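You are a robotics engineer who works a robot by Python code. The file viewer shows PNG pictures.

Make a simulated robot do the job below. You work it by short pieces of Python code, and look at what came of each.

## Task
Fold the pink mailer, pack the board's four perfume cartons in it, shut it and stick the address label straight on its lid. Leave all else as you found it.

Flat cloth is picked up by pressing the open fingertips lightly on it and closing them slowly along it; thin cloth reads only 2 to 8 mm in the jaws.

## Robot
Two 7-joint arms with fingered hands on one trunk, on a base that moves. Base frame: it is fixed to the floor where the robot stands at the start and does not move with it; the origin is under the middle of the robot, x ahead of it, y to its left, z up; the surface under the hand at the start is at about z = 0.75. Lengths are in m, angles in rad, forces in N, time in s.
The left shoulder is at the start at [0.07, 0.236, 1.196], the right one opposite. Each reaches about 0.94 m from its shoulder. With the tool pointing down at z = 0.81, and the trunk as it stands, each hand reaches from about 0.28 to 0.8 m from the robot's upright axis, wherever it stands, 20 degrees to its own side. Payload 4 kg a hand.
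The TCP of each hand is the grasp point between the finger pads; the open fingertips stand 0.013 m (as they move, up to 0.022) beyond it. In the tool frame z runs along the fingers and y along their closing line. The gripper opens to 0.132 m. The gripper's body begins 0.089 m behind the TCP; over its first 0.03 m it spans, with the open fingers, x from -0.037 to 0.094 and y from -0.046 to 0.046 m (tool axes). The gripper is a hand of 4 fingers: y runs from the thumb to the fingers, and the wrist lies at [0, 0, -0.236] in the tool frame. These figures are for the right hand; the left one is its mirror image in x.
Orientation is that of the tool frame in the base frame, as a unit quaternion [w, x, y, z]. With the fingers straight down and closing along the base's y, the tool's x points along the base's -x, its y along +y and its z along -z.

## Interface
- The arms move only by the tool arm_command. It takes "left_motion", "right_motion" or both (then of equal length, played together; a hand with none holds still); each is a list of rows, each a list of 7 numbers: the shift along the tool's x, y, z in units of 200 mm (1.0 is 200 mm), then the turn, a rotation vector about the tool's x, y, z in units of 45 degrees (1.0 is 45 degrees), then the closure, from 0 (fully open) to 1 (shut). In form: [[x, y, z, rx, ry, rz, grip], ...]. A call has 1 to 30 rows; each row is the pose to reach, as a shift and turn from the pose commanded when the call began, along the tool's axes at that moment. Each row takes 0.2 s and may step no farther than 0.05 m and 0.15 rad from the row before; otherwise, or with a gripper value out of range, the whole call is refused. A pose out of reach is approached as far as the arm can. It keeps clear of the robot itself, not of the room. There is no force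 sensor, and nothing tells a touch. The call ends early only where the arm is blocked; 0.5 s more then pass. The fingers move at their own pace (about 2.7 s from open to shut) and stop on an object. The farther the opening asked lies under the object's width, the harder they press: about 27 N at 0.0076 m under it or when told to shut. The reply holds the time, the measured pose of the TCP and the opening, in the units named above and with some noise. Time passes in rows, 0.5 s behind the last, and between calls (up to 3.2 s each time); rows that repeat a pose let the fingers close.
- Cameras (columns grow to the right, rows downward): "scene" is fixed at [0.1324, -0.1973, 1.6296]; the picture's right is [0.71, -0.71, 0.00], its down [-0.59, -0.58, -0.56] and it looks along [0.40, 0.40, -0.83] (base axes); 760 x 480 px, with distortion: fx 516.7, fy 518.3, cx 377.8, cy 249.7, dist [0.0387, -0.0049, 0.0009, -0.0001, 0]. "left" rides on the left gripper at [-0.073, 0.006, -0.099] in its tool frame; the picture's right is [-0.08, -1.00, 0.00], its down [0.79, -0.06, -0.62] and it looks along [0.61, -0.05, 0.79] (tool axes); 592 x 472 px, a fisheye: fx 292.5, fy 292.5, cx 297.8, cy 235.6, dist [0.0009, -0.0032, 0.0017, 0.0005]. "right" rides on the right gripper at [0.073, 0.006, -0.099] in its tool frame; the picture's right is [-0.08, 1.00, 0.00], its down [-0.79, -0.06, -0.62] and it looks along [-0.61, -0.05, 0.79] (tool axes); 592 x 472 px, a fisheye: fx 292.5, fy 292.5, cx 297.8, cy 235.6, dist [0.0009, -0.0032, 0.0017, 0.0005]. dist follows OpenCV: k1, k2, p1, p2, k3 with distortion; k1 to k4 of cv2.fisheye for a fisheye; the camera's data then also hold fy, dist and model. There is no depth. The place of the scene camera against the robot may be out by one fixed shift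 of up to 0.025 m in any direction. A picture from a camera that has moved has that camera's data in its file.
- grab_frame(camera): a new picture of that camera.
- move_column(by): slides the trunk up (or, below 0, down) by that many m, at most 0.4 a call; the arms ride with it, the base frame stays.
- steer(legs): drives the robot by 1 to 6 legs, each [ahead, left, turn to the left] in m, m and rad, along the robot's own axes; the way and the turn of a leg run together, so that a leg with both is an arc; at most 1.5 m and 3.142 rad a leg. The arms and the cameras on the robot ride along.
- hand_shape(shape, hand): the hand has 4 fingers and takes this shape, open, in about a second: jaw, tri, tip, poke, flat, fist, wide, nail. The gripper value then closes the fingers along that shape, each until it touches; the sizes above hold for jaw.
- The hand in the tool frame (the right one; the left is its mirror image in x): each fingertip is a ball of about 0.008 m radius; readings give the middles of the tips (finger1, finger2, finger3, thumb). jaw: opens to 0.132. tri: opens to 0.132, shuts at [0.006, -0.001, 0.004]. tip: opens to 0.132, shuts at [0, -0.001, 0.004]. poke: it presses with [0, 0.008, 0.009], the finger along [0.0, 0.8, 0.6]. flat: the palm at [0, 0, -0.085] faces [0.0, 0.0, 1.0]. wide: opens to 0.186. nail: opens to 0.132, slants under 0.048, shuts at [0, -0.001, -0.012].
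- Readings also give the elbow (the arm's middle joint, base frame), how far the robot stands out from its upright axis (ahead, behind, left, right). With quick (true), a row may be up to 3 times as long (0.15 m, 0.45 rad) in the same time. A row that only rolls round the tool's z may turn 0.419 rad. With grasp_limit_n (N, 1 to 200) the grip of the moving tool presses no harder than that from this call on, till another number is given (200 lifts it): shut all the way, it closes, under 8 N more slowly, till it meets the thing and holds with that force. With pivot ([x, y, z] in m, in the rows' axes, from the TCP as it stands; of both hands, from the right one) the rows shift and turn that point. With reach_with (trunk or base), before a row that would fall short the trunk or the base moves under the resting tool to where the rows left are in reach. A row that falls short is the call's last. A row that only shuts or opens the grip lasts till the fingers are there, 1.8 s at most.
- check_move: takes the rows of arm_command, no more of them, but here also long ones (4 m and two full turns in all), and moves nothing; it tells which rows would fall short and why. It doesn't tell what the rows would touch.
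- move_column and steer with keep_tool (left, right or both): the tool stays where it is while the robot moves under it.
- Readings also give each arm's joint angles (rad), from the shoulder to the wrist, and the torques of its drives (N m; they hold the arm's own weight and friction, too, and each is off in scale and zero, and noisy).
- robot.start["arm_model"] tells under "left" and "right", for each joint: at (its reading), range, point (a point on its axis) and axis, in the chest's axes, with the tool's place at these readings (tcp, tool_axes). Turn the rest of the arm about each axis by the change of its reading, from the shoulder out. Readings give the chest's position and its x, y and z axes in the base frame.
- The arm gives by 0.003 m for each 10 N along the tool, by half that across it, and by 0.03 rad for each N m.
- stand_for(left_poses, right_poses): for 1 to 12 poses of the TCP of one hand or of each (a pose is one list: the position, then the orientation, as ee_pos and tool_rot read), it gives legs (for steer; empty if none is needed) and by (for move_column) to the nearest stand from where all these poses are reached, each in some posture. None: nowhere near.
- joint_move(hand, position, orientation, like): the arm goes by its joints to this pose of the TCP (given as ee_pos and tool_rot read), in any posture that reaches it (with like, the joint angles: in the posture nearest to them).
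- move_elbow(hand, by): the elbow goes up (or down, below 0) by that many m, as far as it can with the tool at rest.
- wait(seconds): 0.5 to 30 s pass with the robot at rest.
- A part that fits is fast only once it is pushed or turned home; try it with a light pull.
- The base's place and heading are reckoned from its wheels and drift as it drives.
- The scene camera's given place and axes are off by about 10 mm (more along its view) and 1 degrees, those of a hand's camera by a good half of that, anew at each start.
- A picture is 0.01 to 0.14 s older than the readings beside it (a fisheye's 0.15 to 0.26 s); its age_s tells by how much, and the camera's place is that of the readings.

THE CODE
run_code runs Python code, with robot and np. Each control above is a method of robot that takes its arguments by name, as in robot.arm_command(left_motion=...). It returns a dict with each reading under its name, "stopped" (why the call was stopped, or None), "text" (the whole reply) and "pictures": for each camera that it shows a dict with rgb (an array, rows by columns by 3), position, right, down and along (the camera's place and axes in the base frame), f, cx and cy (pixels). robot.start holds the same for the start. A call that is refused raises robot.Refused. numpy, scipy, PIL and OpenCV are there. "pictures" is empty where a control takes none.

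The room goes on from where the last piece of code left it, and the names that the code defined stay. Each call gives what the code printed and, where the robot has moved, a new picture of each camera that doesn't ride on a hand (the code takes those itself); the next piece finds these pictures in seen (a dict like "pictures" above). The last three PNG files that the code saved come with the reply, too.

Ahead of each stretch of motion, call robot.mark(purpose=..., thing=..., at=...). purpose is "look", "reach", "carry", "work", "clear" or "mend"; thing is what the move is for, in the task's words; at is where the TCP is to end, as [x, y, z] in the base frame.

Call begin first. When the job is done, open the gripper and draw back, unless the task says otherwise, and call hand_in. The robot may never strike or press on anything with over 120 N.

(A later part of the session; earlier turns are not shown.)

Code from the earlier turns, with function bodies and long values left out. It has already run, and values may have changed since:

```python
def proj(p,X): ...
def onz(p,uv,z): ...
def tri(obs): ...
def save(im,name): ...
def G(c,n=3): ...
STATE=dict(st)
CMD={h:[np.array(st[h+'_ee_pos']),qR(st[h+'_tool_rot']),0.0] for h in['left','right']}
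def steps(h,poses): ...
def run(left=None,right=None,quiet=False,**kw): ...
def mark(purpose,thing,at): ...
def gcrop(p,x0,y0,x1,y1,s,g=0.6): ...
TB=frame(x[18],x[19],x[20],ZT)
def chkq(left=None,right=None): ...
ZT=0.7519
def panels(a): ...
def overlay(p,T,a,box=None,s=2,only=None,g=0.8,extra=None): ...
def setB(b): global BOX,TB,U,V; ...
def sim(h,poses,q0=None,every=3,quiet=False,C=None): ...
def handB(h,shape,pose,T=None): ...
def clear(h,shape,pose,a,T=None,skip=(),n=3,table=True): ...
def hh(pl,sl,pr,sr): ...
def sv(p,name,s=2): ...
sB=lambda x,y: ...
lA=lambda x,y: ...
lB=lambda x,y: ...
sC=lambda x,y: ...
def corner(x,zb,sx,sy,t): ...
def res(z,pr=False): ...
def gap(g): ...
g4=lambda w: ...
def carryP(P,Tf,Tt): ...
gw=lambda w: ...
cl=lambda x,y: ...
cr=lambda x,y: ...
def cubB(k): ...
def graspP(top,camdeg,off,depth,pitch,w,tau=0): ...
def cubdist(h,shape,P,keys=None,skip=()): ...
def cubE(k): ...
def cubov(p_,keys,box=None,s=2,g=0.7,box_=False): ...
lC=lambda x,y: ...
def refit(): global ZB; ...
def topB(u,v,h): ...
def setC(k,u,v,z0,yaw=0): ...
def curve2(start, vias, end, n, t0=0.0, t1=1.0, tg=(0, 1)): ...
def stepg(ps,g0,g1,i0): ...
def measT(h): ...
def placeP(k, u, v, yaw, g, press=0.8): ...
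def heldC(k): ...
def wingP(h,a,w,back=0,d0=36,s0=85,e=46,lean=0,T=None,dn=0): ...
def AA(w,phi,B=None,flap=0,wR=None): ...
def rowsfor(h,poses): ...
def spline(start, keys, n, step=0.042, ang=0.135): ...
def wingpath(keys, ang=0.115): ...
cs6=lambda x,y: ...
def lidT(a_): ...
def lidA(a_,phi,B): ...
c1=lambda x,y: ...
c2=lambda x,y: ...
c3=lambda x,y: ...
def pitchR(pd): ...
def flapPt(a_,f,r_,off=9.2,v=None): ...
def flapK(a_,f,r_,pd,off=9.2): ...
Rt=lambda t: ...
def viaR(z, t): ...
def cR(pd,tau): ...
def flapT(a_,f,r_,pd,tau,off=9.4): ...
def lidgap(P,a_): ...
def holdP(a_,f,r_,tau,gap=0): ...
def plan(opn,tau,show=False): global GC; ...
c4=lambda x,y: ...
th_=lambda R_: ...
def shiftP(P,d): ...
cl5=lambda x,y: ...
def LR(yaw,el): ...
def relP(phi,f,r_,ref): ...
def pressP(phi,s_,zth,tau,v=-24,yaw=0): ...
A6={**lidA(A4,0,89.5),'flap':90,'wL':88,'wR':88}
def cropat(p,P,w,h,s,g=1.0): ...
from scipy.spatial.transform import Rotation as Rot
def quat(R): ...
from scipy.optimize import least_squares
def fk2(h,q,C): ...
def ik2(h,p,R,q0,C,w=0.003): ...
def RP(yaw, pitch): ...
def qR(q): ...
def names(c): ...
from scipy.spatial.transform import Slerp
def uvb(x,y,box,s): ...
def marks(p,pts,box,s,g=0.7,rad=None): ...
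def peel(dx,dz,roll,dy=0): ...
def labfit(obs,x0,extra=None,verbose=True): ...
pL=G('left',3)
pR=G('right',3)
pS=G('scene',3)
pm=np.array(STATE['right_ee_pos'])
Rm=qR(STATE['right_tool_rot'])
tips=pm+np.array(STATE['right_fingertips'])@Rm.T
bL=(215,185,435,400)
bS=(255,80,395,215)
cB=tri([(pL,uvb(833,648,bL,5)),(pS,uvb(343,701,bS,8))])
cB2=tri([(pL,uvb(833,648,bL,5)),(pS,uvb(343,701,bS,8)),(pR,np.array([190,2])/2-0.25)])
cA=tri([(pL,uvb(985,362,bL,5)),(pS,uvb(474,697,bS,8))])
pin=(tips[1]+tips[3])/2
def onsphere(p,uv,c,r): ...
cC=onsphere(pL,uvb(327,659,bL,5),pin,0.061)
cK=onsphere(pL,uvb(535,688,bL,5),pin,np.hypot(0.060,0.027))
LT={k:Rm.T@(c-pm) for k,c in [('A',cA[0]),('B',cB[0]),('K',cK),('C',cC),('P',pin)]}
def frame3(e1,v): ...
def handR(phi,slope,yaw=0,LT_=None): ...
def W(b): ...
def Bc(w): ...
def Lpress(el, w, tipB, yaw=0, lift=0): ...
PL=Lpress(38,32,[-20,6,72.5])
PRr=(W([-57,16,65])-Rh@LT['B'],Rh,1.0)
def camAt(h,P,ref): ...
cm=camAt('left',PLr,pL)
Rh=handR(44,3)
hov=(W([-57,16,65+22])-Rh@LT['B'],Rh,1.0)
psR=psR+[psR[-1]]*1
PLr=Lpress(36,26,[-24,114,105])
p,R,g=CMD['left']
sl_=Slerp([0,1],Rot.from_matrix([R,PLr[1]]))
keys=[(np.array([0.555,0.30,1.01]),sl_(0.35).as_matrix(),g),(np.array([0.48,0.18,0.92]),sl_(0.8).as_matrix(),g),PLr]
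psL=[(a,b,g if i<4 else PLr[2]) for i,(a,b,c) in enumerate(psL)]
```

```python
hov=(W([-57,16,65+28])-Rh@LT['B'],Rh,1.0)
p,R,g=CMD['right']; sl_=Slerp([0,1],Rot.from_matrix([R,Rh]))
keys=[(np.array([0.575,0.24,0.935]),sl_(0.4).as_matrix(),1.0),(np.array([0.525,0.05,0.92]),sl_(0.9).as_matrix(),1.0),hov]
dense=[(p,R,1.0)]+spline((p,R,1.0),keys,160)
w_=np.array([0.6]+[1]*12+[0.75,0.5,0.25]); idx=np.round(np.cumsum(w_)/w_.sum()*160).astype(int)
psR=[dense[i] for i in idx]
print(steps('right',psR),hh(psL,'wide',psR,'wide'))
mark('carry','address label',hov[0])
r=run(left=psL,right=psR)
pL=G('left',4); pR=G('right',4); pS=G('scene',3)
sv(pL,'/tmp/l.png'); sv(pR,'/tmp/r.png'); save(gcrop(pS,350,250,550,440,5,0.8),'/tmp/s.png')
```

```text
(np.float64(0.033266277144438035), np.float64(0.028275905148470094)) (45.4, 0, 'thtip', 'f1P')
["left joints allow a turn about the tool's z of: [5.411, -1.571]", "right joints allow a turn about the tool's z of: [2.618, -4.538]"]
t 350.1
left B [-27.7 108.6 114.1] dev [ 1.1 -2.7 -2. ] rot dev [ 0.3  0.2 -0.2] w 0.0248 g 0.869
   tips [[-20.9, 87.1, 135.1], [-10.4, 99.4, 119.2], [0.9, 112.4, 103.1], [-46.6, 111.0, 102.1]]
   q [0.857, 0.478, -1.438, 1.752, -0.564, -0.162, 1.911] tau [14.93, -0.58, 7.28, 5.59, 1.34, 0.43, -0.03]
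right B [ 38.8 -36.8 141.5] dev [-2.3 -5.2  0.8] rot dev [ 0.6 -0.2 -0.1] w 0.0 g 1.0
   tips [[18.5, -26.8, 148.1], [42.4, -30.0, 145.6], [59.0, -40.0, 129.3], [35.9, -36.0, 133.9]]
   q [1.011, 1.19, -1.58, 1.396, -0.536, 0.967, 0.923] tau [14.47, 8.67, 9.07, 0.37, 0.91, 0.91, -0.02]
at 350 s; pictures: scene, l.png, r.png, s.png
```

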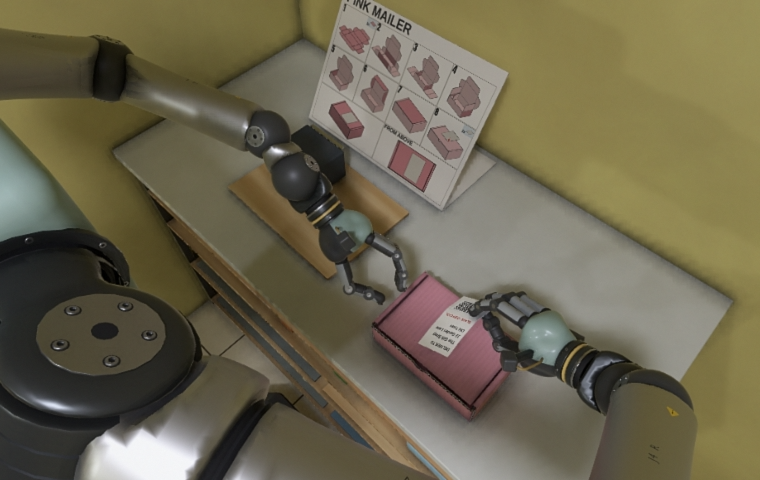

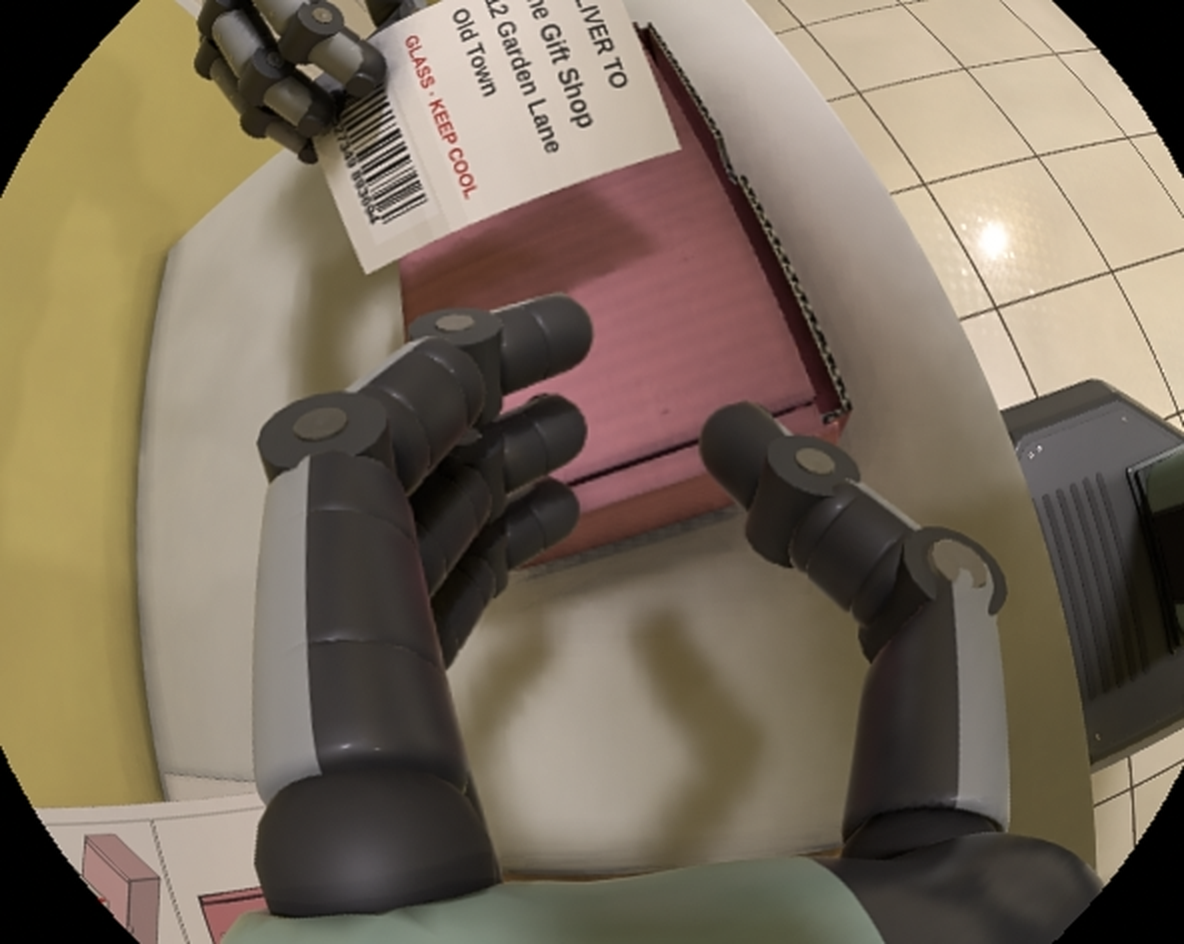

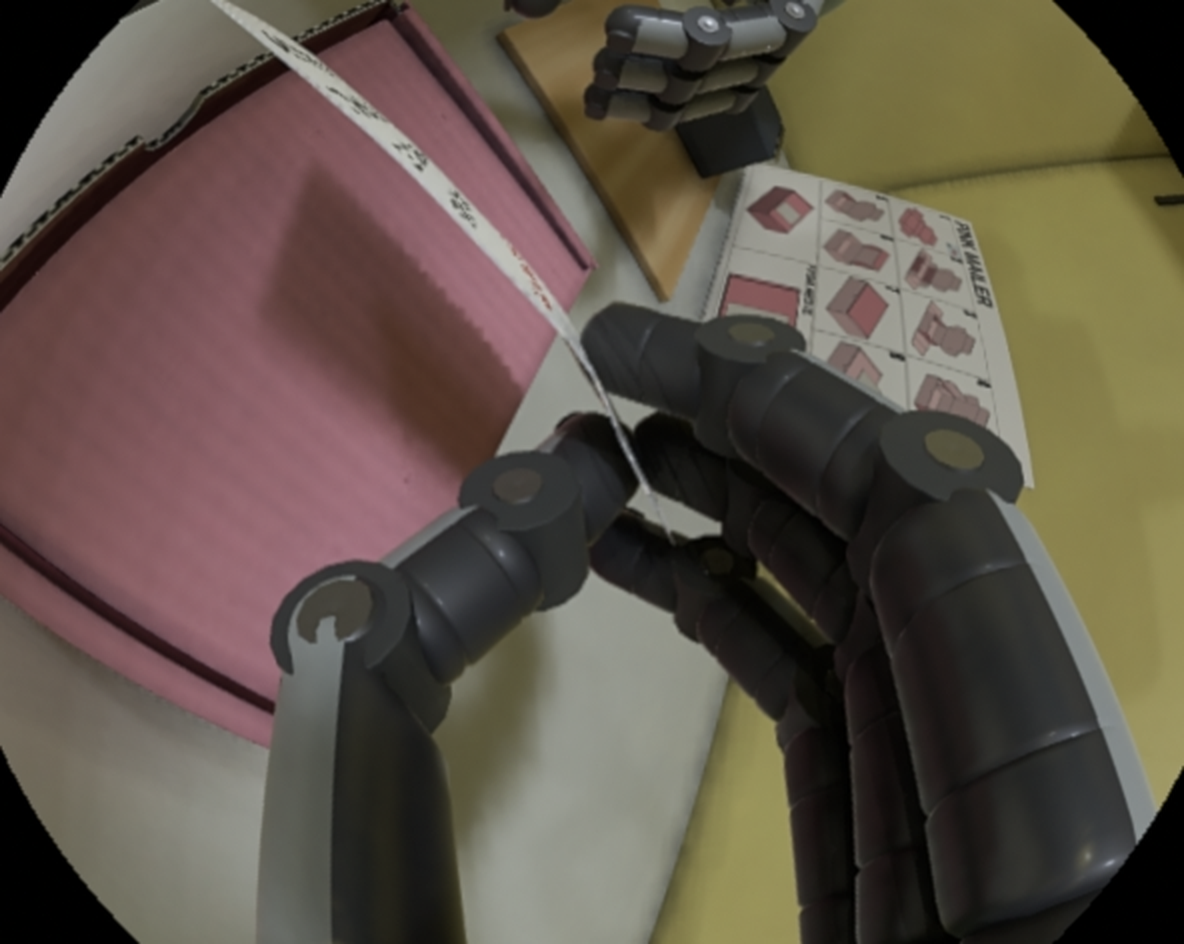

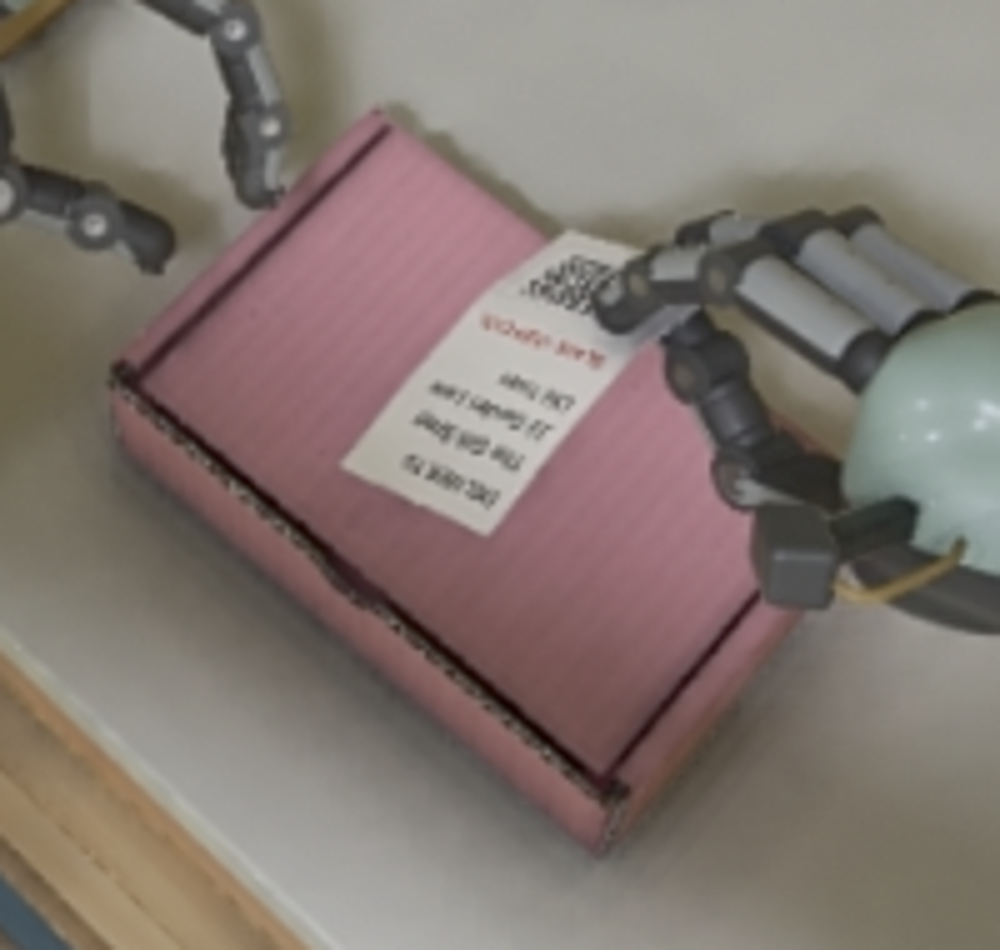

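```python
bS=(365,262,535,428); bL=(170,0,440,225)
save(gcrop(pS,*bS,8,0.8),'/tmp/s.png'); save(gcrop(pL,*bL,5,0.8),'/tmp/l.png')
save(overlay(pL,TB,A6,(0,0,592,472),2),'/tmp/o.png')
```

```text
at 350 s; pictures: s.png, l.png, o.png
```

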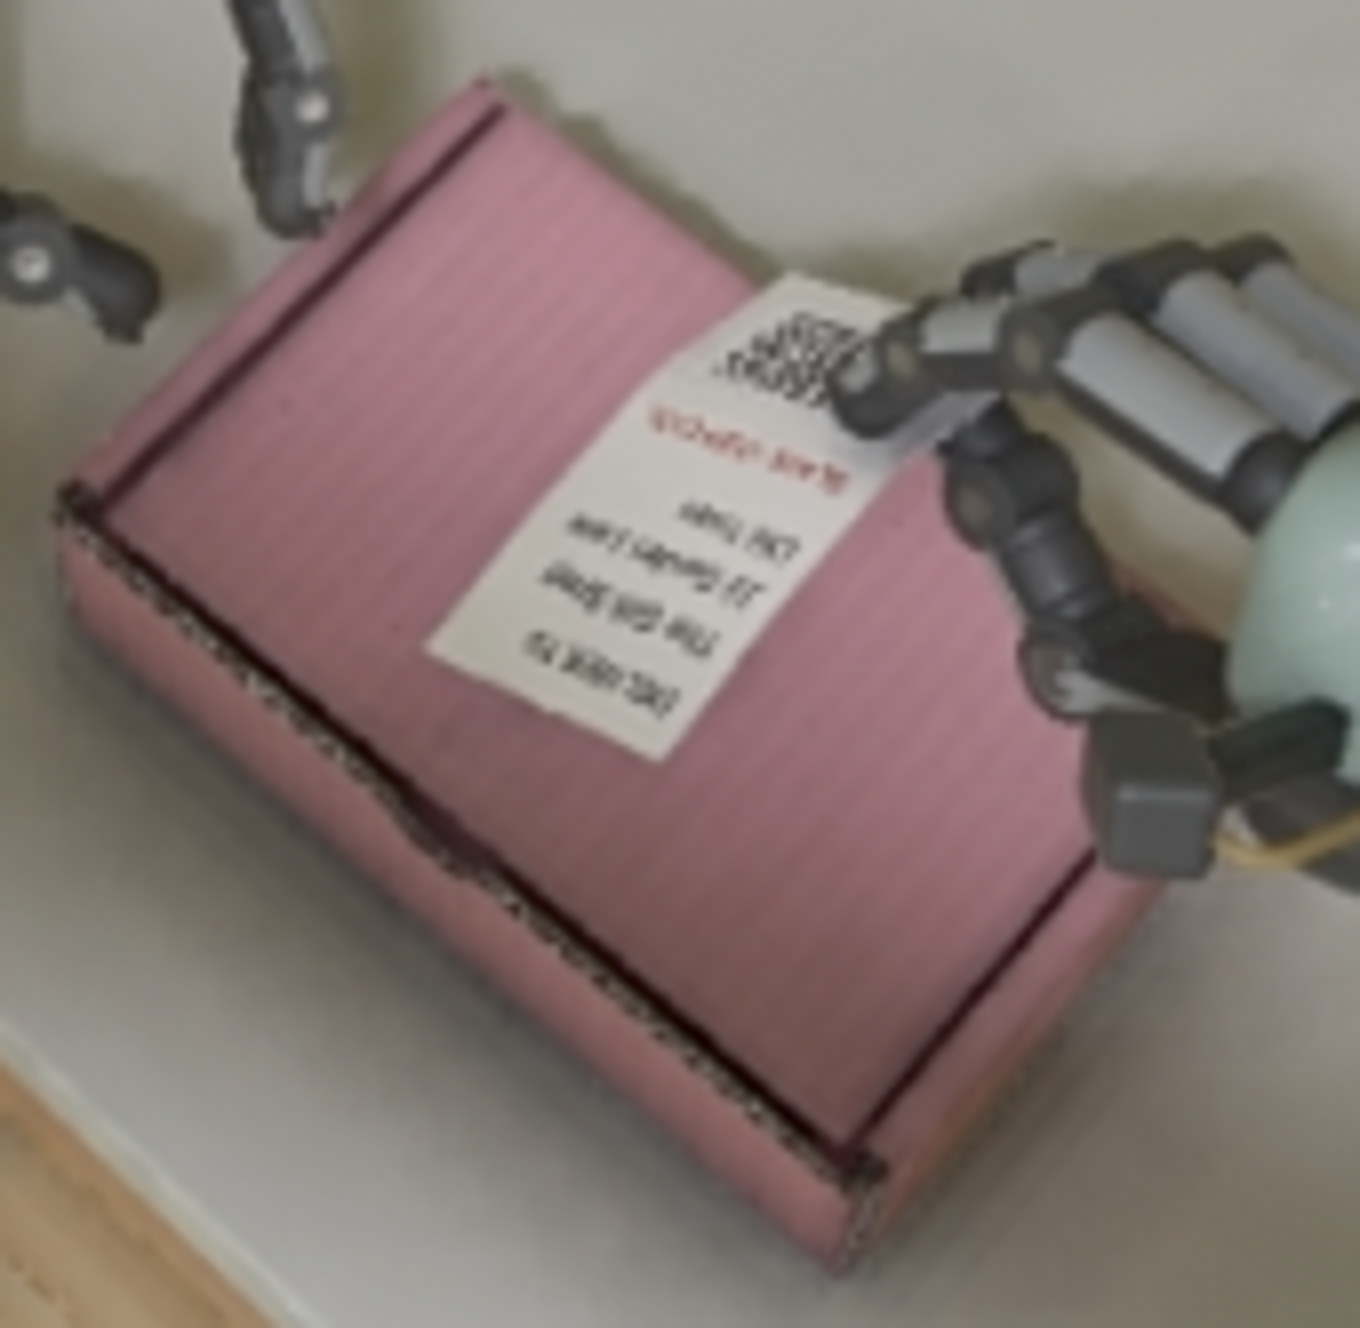

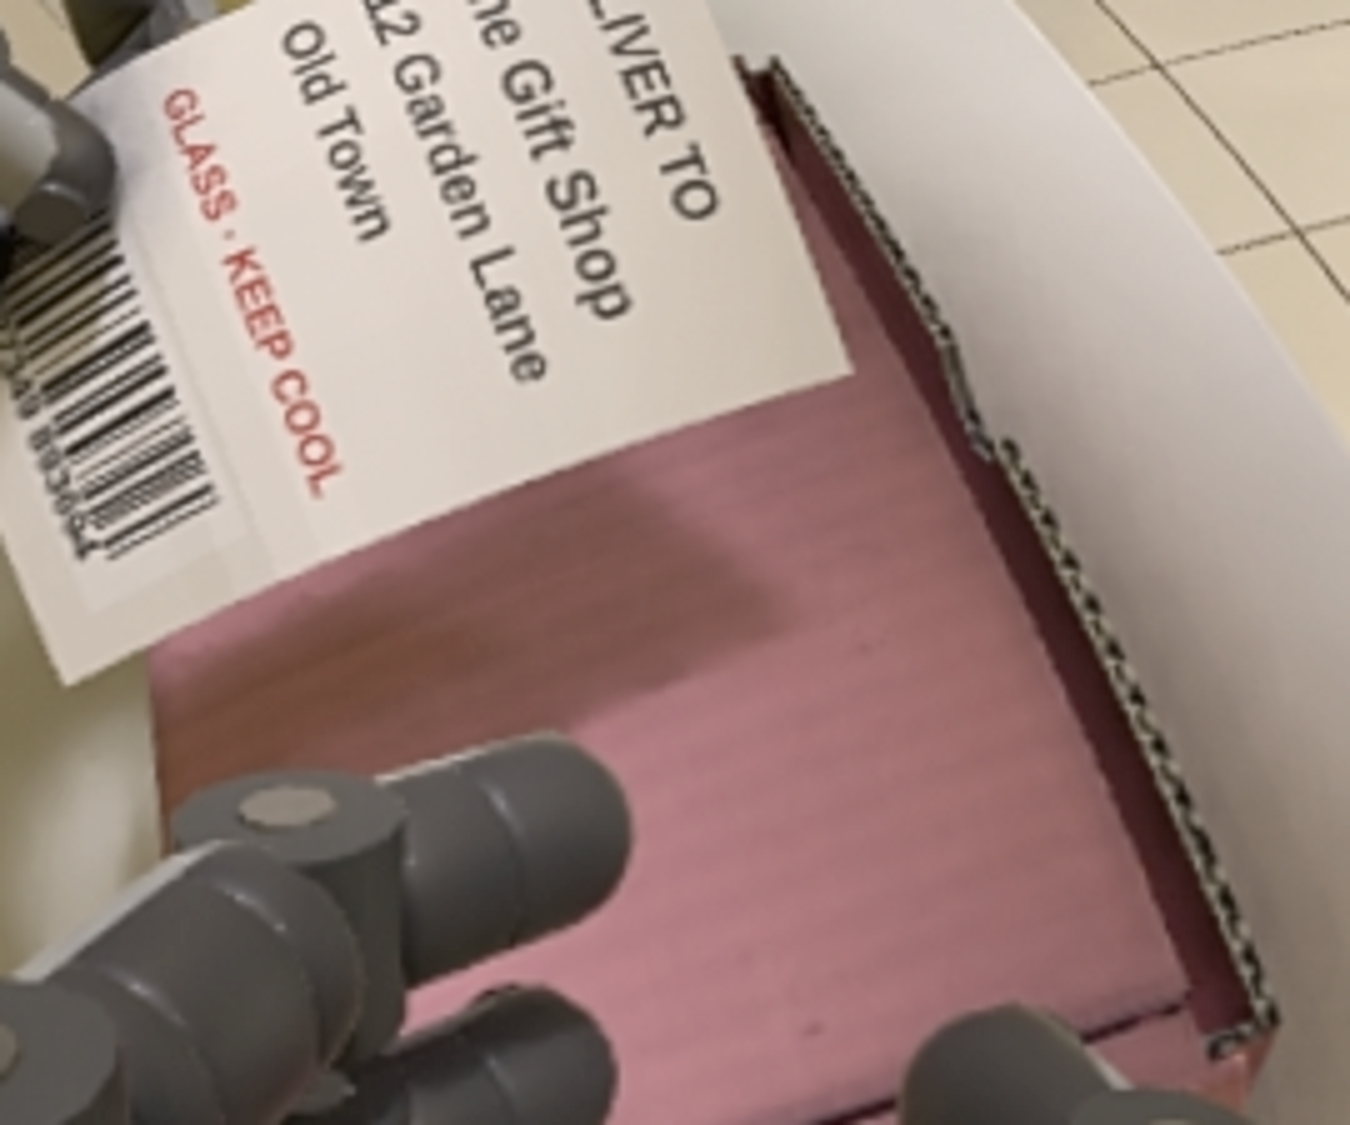

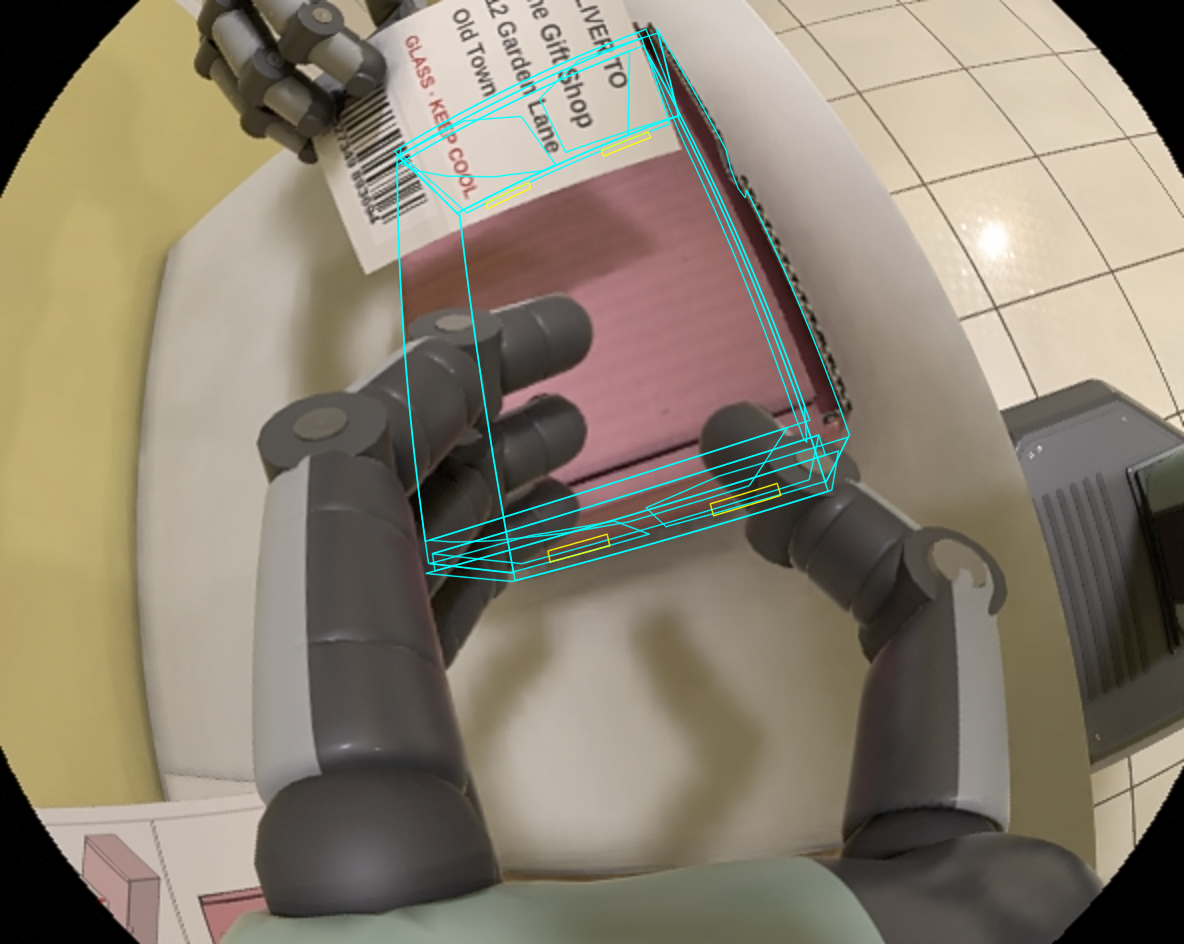

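```python
save(overlay(pS,TB,A6,bS,8),'/tmp/s.png'); save(overlay(pR,TB,A6,(0,0,330,400),4),'/tmp/r.png')
pn=panels(A6)
print(type(pn), list(pn.keys()) if isinstance(pn,dict) else pn[0])
for k in ['lid','F','rL','rR']:
    print(k,pn[k] if isinstance(pn,dict) else None)
```

```text
<class 'dict'> ['base', 'F', 'B', 'eFR', 'eFL', 'eBL', 'eBR', 'lid', 'wL', 'wR', 'flap', 'sL', 'rL', 'iL', 'sR', 'rR', 'iR']
lid (array([[-1.    ,  0.    ,  0.    , 69.541 ],
       [ 0.    ,  1.    ,  0.    ,  0.    ],
       [ 0.    ,  0.    , -1.    , 63.6976],
       [ 0.    ,  0.    ,  0.    ,  1.    ]]), [(0, -97), (135, -97), (135, 97), (0, 97)])
F (array([[ -0.0958,  -0.    ,   0.9954, -69.    ],
       [  0.    ,  -1.    ,  -0.    ,   0.    ],
       [  0.9954,   0.    ,   0.0958,   1.7   ],
       [  0.    ,   0.    ,   0.    ,   1.    ]]), [(0, -105), (63.5, -105), (63.5, -11), (56, -8), (52.5, 0), (56, 8), (63.5, 11), (63.5, 105), (0, 105)])
rL (array([[ -0. ,  -1. ,  -0. ,   0. ],
       [ -1. ,   0. ,  -0. , 108.5],
       [  0. ,   0. ,  -1. ,  64.7],
       [  0. ,   0. ,   0. ,   1. ]]), [(0, -66.5), (6.2, -66.5), (6.2, 66.5), (0, 66.5)])
rR (array([[  -0. ,    1. ,   -0. ,    0. ],
       [   1. ,    0. ,    0. , -108.5],
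       [   0. ,    0. ,   -1. ,   64.7],
       [   0. ,    0. ,    0. ,    1. ]]), [(0, -66.5), (6.2, -66.5), (6.2, 66.5), (0, 66.5)])
at 350 s; pictures: s.png, r.png
```

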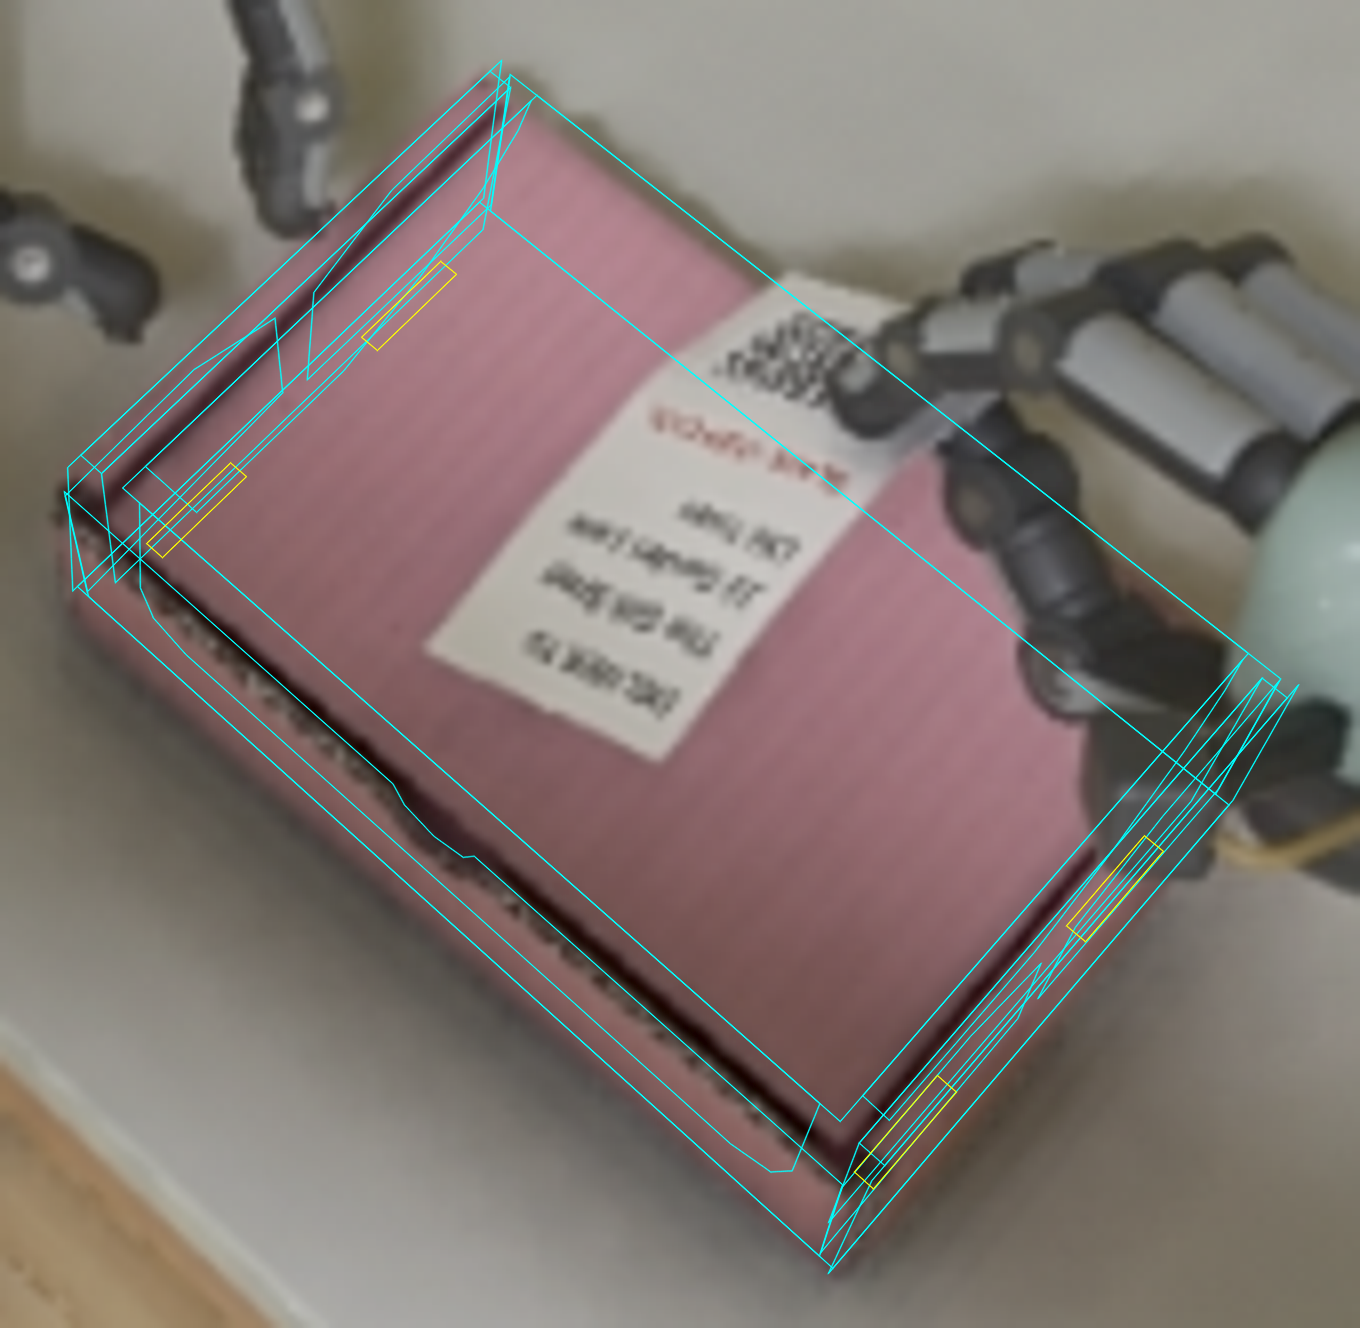

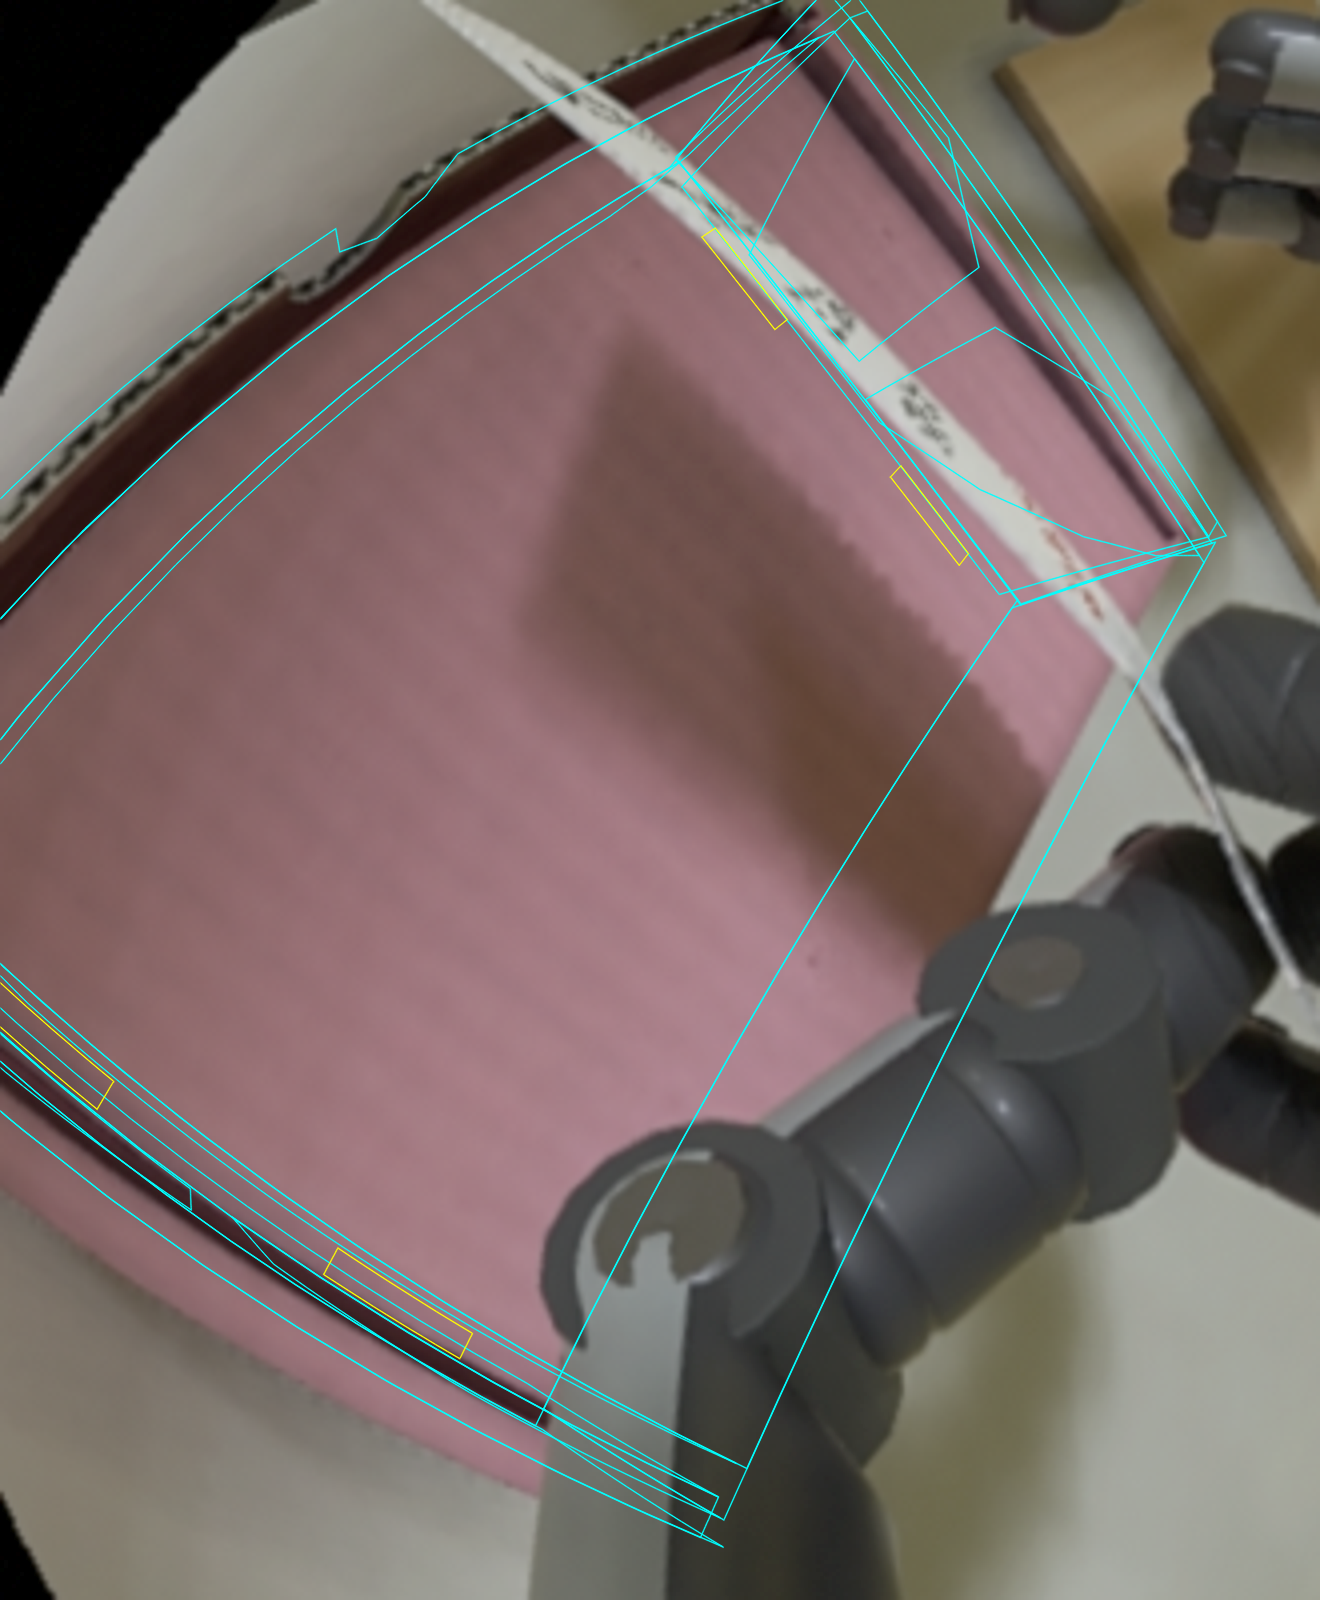

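```python
zl=ZT+0.0653; bR=(0,0,330,400)
def bp(p,xy,b,s): return np.round(Bc(np.ravel(onz(p,uvb(*xy,b,s),zl)))[:2],1)
print('dot1',bp(pL,(812,1028),bL,5),bp(pR,(887,232),bR,4),bp(pS,(285,405),bS,8))
print('dot2',bp(pL,(863,647),bL,5),bp(pR,(638,263),bR,4))
print('dot3',bp(pR,(812,961),bR,4),bp(pS,(897,520),bS,8))
print('FL',bp(pL,(1190,990),bL,5),bp(pR,(772,38),bR,4),bp(pS,(105,518),bS,8))
print('FR',bp(pS,(845,1138),bS,8))
print('BL',bp(pR,(1168,543),bR,4),bp(pS,(507,112),bS,8))
print('front L',[bp(pL,x,bL,5) for x in [(790,160),(900,372),(1003,575),(1100,780)]])
print('front R',[bp(pR,x,bR,4) for x in [(3,617),(300,342),(500,188)]])
print('hinge L',[bp(pL,x,bL,5) for x in [(148,655),(160,800)]],'R',[bp(pR,x,bR,4) for x in [(1110,665),(990,915)]],'S',[bp(pS,x,bS,8) for x in [(560,135),(745,282),(1125,568)]])
print('left edge L',[bp(pL,x,bL,5) for x in [(815,1117),(1085,1030)]],'R',[bp(pR,x,bR,4) for x in [(960,290)]])
print('right edge R',[bp(pR,x,bR,4) for x in [(3,1045),(260,1240),(540,1402)]],'S',[bp(pS,x,bS,8) for x in [(1088,848)]])
print('tri dot1',Bc(tri([(pL,uvb(812,1028,bL,5)),(pR,uvb(887,232,bR,4))])[0]),Bc(tri([(pL,uvb(863,647,bL,5)),(pR,uvb(638,263,bR,4))])[0]))
```

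```text
dot1 [-24.7  80.7] [-26.  72.] [-27.7  84.6]
dot2 [-45.9  30.8] [-45.5  23.3]
dot3 [ 41.2 -32.7] [ 42.3 -26.8]
FL [-69.5  91.1] [-68.5  78.9] [-73.6  94.1]
FR [ -67.9 -100. ]
BL [58.2 87.8] [60.8 98.2]
front L [array([-66.4, -76.8]), array([-66.3, -15.6]), array([-67.3,  27.2]), array([-68.5,  61.5])]
front R [array([-64.7, -71.8]), array([-64.8, -24.9]), array([-66.9,  12.6])]
hinge L [array([ 68.4, -27.5]), array([67.5,  4.7])] R [array([61. , 51.5]), array([64.3, -5.7])] S [array([64.5, 85.7]), array([64.2, 32.3]), array([ 66.6, -67.8])]
left edge L [array([-22.1,  91.8]), array([-56.1,  91.8])] R [array([-9.2, 79. ])]
right edge R [array([ -36.5, -103. ]), array([  -2.1, -102.6]), array([  36.7, -101.6])] S [array([ 11.9, -98.7])]
tri dot1 [-24.8748  78.6803  60.1689] [-45.9224  27.4623  60.6204]
at 350 s; pictures: none, as the robot has not moved
```

```python
def camc(p,x):
    c=dict(p); D=Rot.from_rotvec(np.radians(x[3:6])).as_matrix()
    c['position']=np.array(p['position'])+x[:3]/1000
    for k in ['right','down','along']: c[k]=D@np.array(p[k])
    return c
# lid frame := box frame with the lid's top at z=65.3, u in +-hd, v in +-97
cams={'L':(pL,bL,5),'R':(pR,bR,4),'S':(pS,bS,8)}
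ptsO={'d1':{'L':(812,1028),'R':(887,232),'S':(285,405)},'d2':{'L':(863,647),'R':(638,263)},'d3':{'R':(812,961),'S':(897,520)}}
edgO=[('L','f',[(790,160),(900,372),(1003,575),(1100,780),(1190,990)]),('R','f',[(3,617),(300,342),(500,188),(772,38)]),('S','f',[(105,518),(845,1138)]),
('L','b',[(148,655),(160,800)]),('R','b',[(1110,665),(990,915)]),('S','b',[(560,135),(745,282),(1125,568)]),
('L','l',[(815,1117),(1085,1030),(1190,990)]),('R','l',[(960,290),(772,38),(1168,543)]),('S','l',[(105,518),(507,112)]),
('R','r',[(3,1045),(260,1240),(540,1402)]),('S','r',[(1088,848),(845,1138)])]
labO={'B':{'L':(855,372),'S':(423,649)},'C':{'L':(67,688),'S':(790,268)},'K':{'L':(285,582),'S':(652,373)}}
def bpx(c,uv): return Bc(np.ravel(onz(c,uv,zl)))[:2]
def resid(x,show=False):
    C_={k:camc(cams[k][0],x[6*i:6*i+6]) for i,k in enumerate('LRS')}; hd=x[18]; e=[]
    uv=lambda k,xy: uvb(*xy,cams[k][1],cams[k][2]); sg={'L':0.5,'R':0.7,'S':0.9}
    for j,(n_,o) in enumerate(ptsO.items()):
        for k,xy in o.items(): e+=list((bpx(C_[k],uv(k,xy))-x[19+2*j:21+2*j])/sg[k])
    for k,s_,l in edgO:
        for xy in l:
            b=bpx(C_[k],uv(k,xy)); e.append({'f':b[0]+hd,'b':b[0]-hd,'l':b[1]-97,'r':b[1]+97}[s_]/sg[k]/1.3)
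    Lp={n_:x[25+3*j:28+3*j] for j,n_ in enumerate(labO)}
    for n_,o in labO.items():
        for k,xy in o.items(): e+=list((np.ravel(proj(C_[k],W(Lp[n_])))-uv(k,xy))/(0.4 if n_!='K' else 1.5))
    e.append((np.linalg.norm(Lp['B']-Lp['K'])+np.linalg.norm(Lp['C']-Lp['K'])-114)/0.5); e.append((hd-67.5)/0.7)
    for i,(sp,sz,sr) in enumerate([(8,2.5,0.6),(8,3,0.6),(8,2,0.3)]): e+=list(x[6*i:6*i+6]/[sp,sp,sz,sr,sr,sr])
    return (C_,Lp) if show else np.array(e)
x0=np.r_[np.zeros(18),67.5,-25,82,-46,30,42,-27,-57,16,93,56,16,99,16,20,102]
s_=least_squares(resid,x0); C_,Lp=resid(s_.x,True)
print(np.round(s_.x[:18].reshape(3,6),1),s_.x[18],np.round(s_.x[19:25],1),np.sqrt(np.mean(s_.fun**2)))
print({k:np.round(v,1) for k,v in Lp.items()})
cov=np.linalg.inv(s_.jac.T@s_.jac); print(np.round(np.sqrt(np.diag(cov))[25:],1))
d=Lp['C']-Lp['B']; print('yaw',np.degrees(np.arctan2(d[1],d[0])),'slope',np.degrees(np.arcsin(d[2]/np.linalg.norm(d))))
pm=np.array(STATE['right_ee_pos']);Rm=qR(STATE['right_tool_rot']); tips=pm+np.array(STATE['right_fingertips'])@Rm.T
D=Rot.from_rotvec(np.radians(s_.x[9:12])).as_matrix(); tipsC=np.array([C_['R']['position']+D@(t-pR['position']) for t in tips])
print(np.round([Bc(t) for t in tipsC],1))
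save(marks(C_['L'],tipsC,(90,0,230,110),8,rad=0.0075),'/tmp/l.png'); save(marks(C_['S'],tipsC,(450,280,520,340),14,rad=0.0075),'/tmp/s.png')
```

```text
[[ 3.2  6.2  1.  -0.   0.4 -0.8]
 [ 0.9  5.   5.6  0.5  1.1 -1.5]
 [ 4.   3.6 -1.4  0.2  0.2 -0.7]] 67.59950019959126 [-23.5  86.4 -45.3  36.1  43.7 -26. ] 0.9270090365068737
{'B': array([-58. ,  19.3,  98.6]), 'C': array([ 54.2,  16.9, 106. ]), 'K': array([ 15.8,  23.3, 109.6])}
[0.5 0.7 0.9 0.7 0.7 1.  1.3 1.6 1.8]
yaw -1.2111567051019139 slope 3.7854157428757995
[[ 20.2 -22.5 153.3]
 [ 43.9 -26.3 150.4]
 [ 60.  -36.6 133.7]
 [ 37.1 -32.1 138.8]]
at 350 s; pictures: l.png, s.png
```

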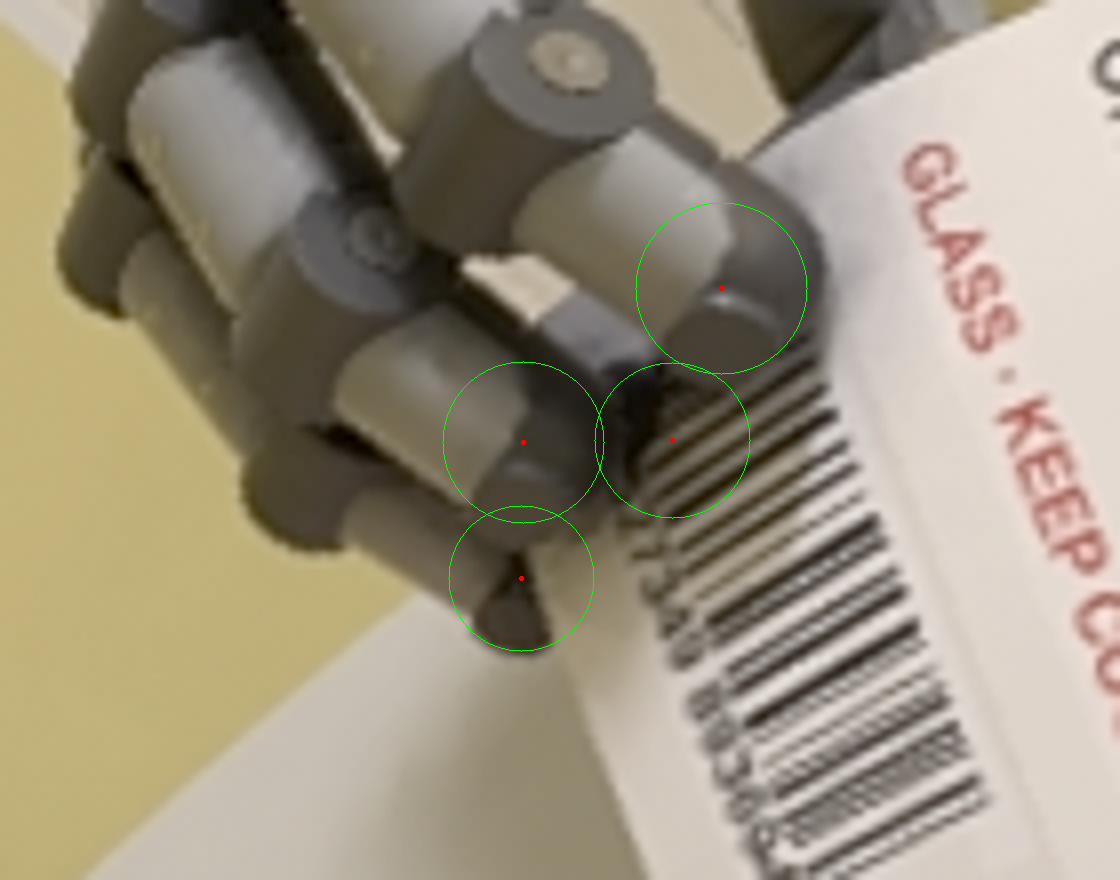

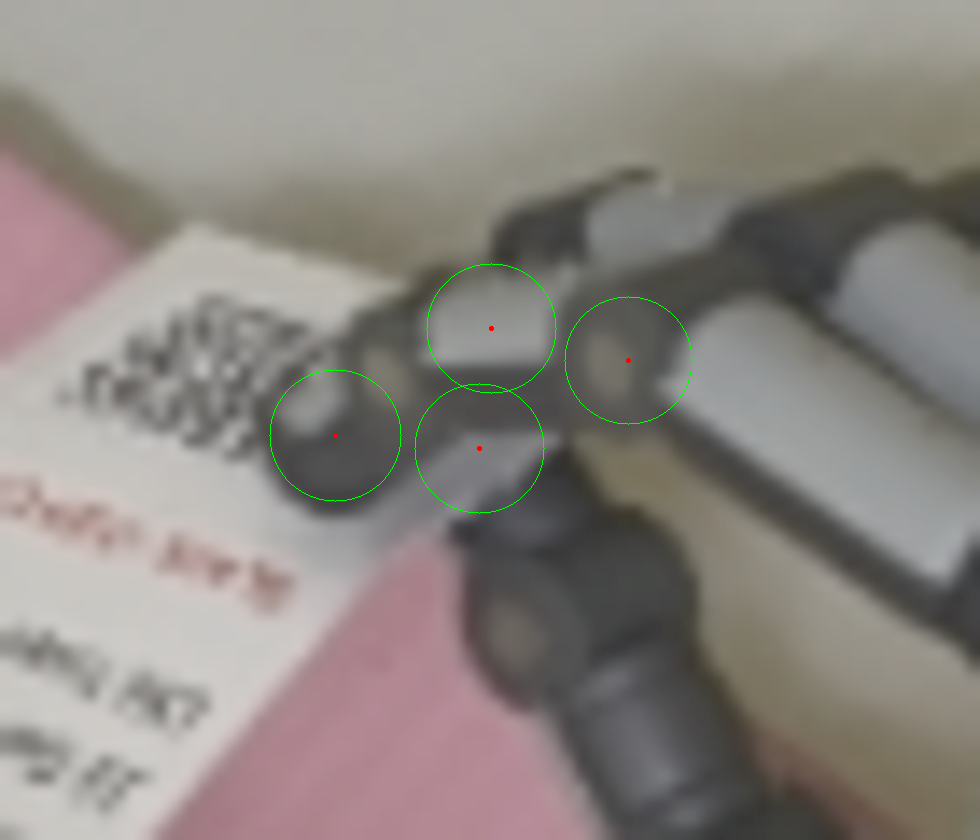

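```python
CL=s_.x[:6].copy(); CS=s_.x[12:18].copy(); CR=s_.x[6:12].copy()
pinT=np.array([0.0003,0.001,0.0046])
pinB=np.array([40.2,-28.7,143.8])
p,R,g=CMD['right']; pinW=p+R@pinT
def moveR(d,Drot=np.eye(3),base=None):
    p_,R_=base or (p,R); R2=Drot@R_
    return (p_+R_@pinT+TB[:3,:3]@np.array(d)/1000-R2@pinT,R2,1.0)
Dz=Rot.from_rotvec([0,0,np.radians(1.2)]).as_matrix()
Bn=pinB+Dz@(Lp['B']-pinB); d=np.array([-57,16.5,65.3+2.0])-Bn; print(d)
ps=[moveR(d*[f,f,h_],Rot.from_rotvec([0,0,np.radians(1.2*f)]).as_matrix()) for f,h_ in [(0.6,0.4),(1,0.75),(1,0.93),(1,1)]]
mark('carry','address label',ps[-1][0])
pm0=pm.copy()
r=run(right=ps)
pL=G('left',4); pR=G('right',4); pS=G('scene',4)
pm=np.array(STATE['right_ee_pos']); print((pm-pm0)*1000,(ps[-1][0]-p)*1000)
bL=(170,0,440,225)
save(gcrop(pS,*bS,8,0.8),'/tmp/s.png'); save(gcrop(pL,*bL,5,0.8),'/tmp/l.png'); sv(pR,'/tmp/r.png')
```

```text
[  2.0279  -0.6955 -31.2569]
["right joints allow a turn about the tool's z of: [2.618, -4.538]"]
t 351.3
right B [ 43.2 -38.4 110.4] dev [ 0.  -6.2  0.9] rot dev [ 0.  -0.  -0.2] w 0.0 g 1.0
   tips [[22.7, -29.9, 117.1], [46.7, -31.6, 114.5], [63.5, -41.4, 98.2], [40.3, -37.8, 102.8]]
   q [0.998, 1.115, -1.62, 1.283, -0.539, 1.004, 0.866] tau [16.06, 8.9, 8.46, 0.12, 0.71, 0.86, -0.09]
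[  4.4  -1.7 -31.1] [  2.1206  -0.7166 -31.2569]
at 351 s; pictures: scene, s.png, l.png, r.png
```

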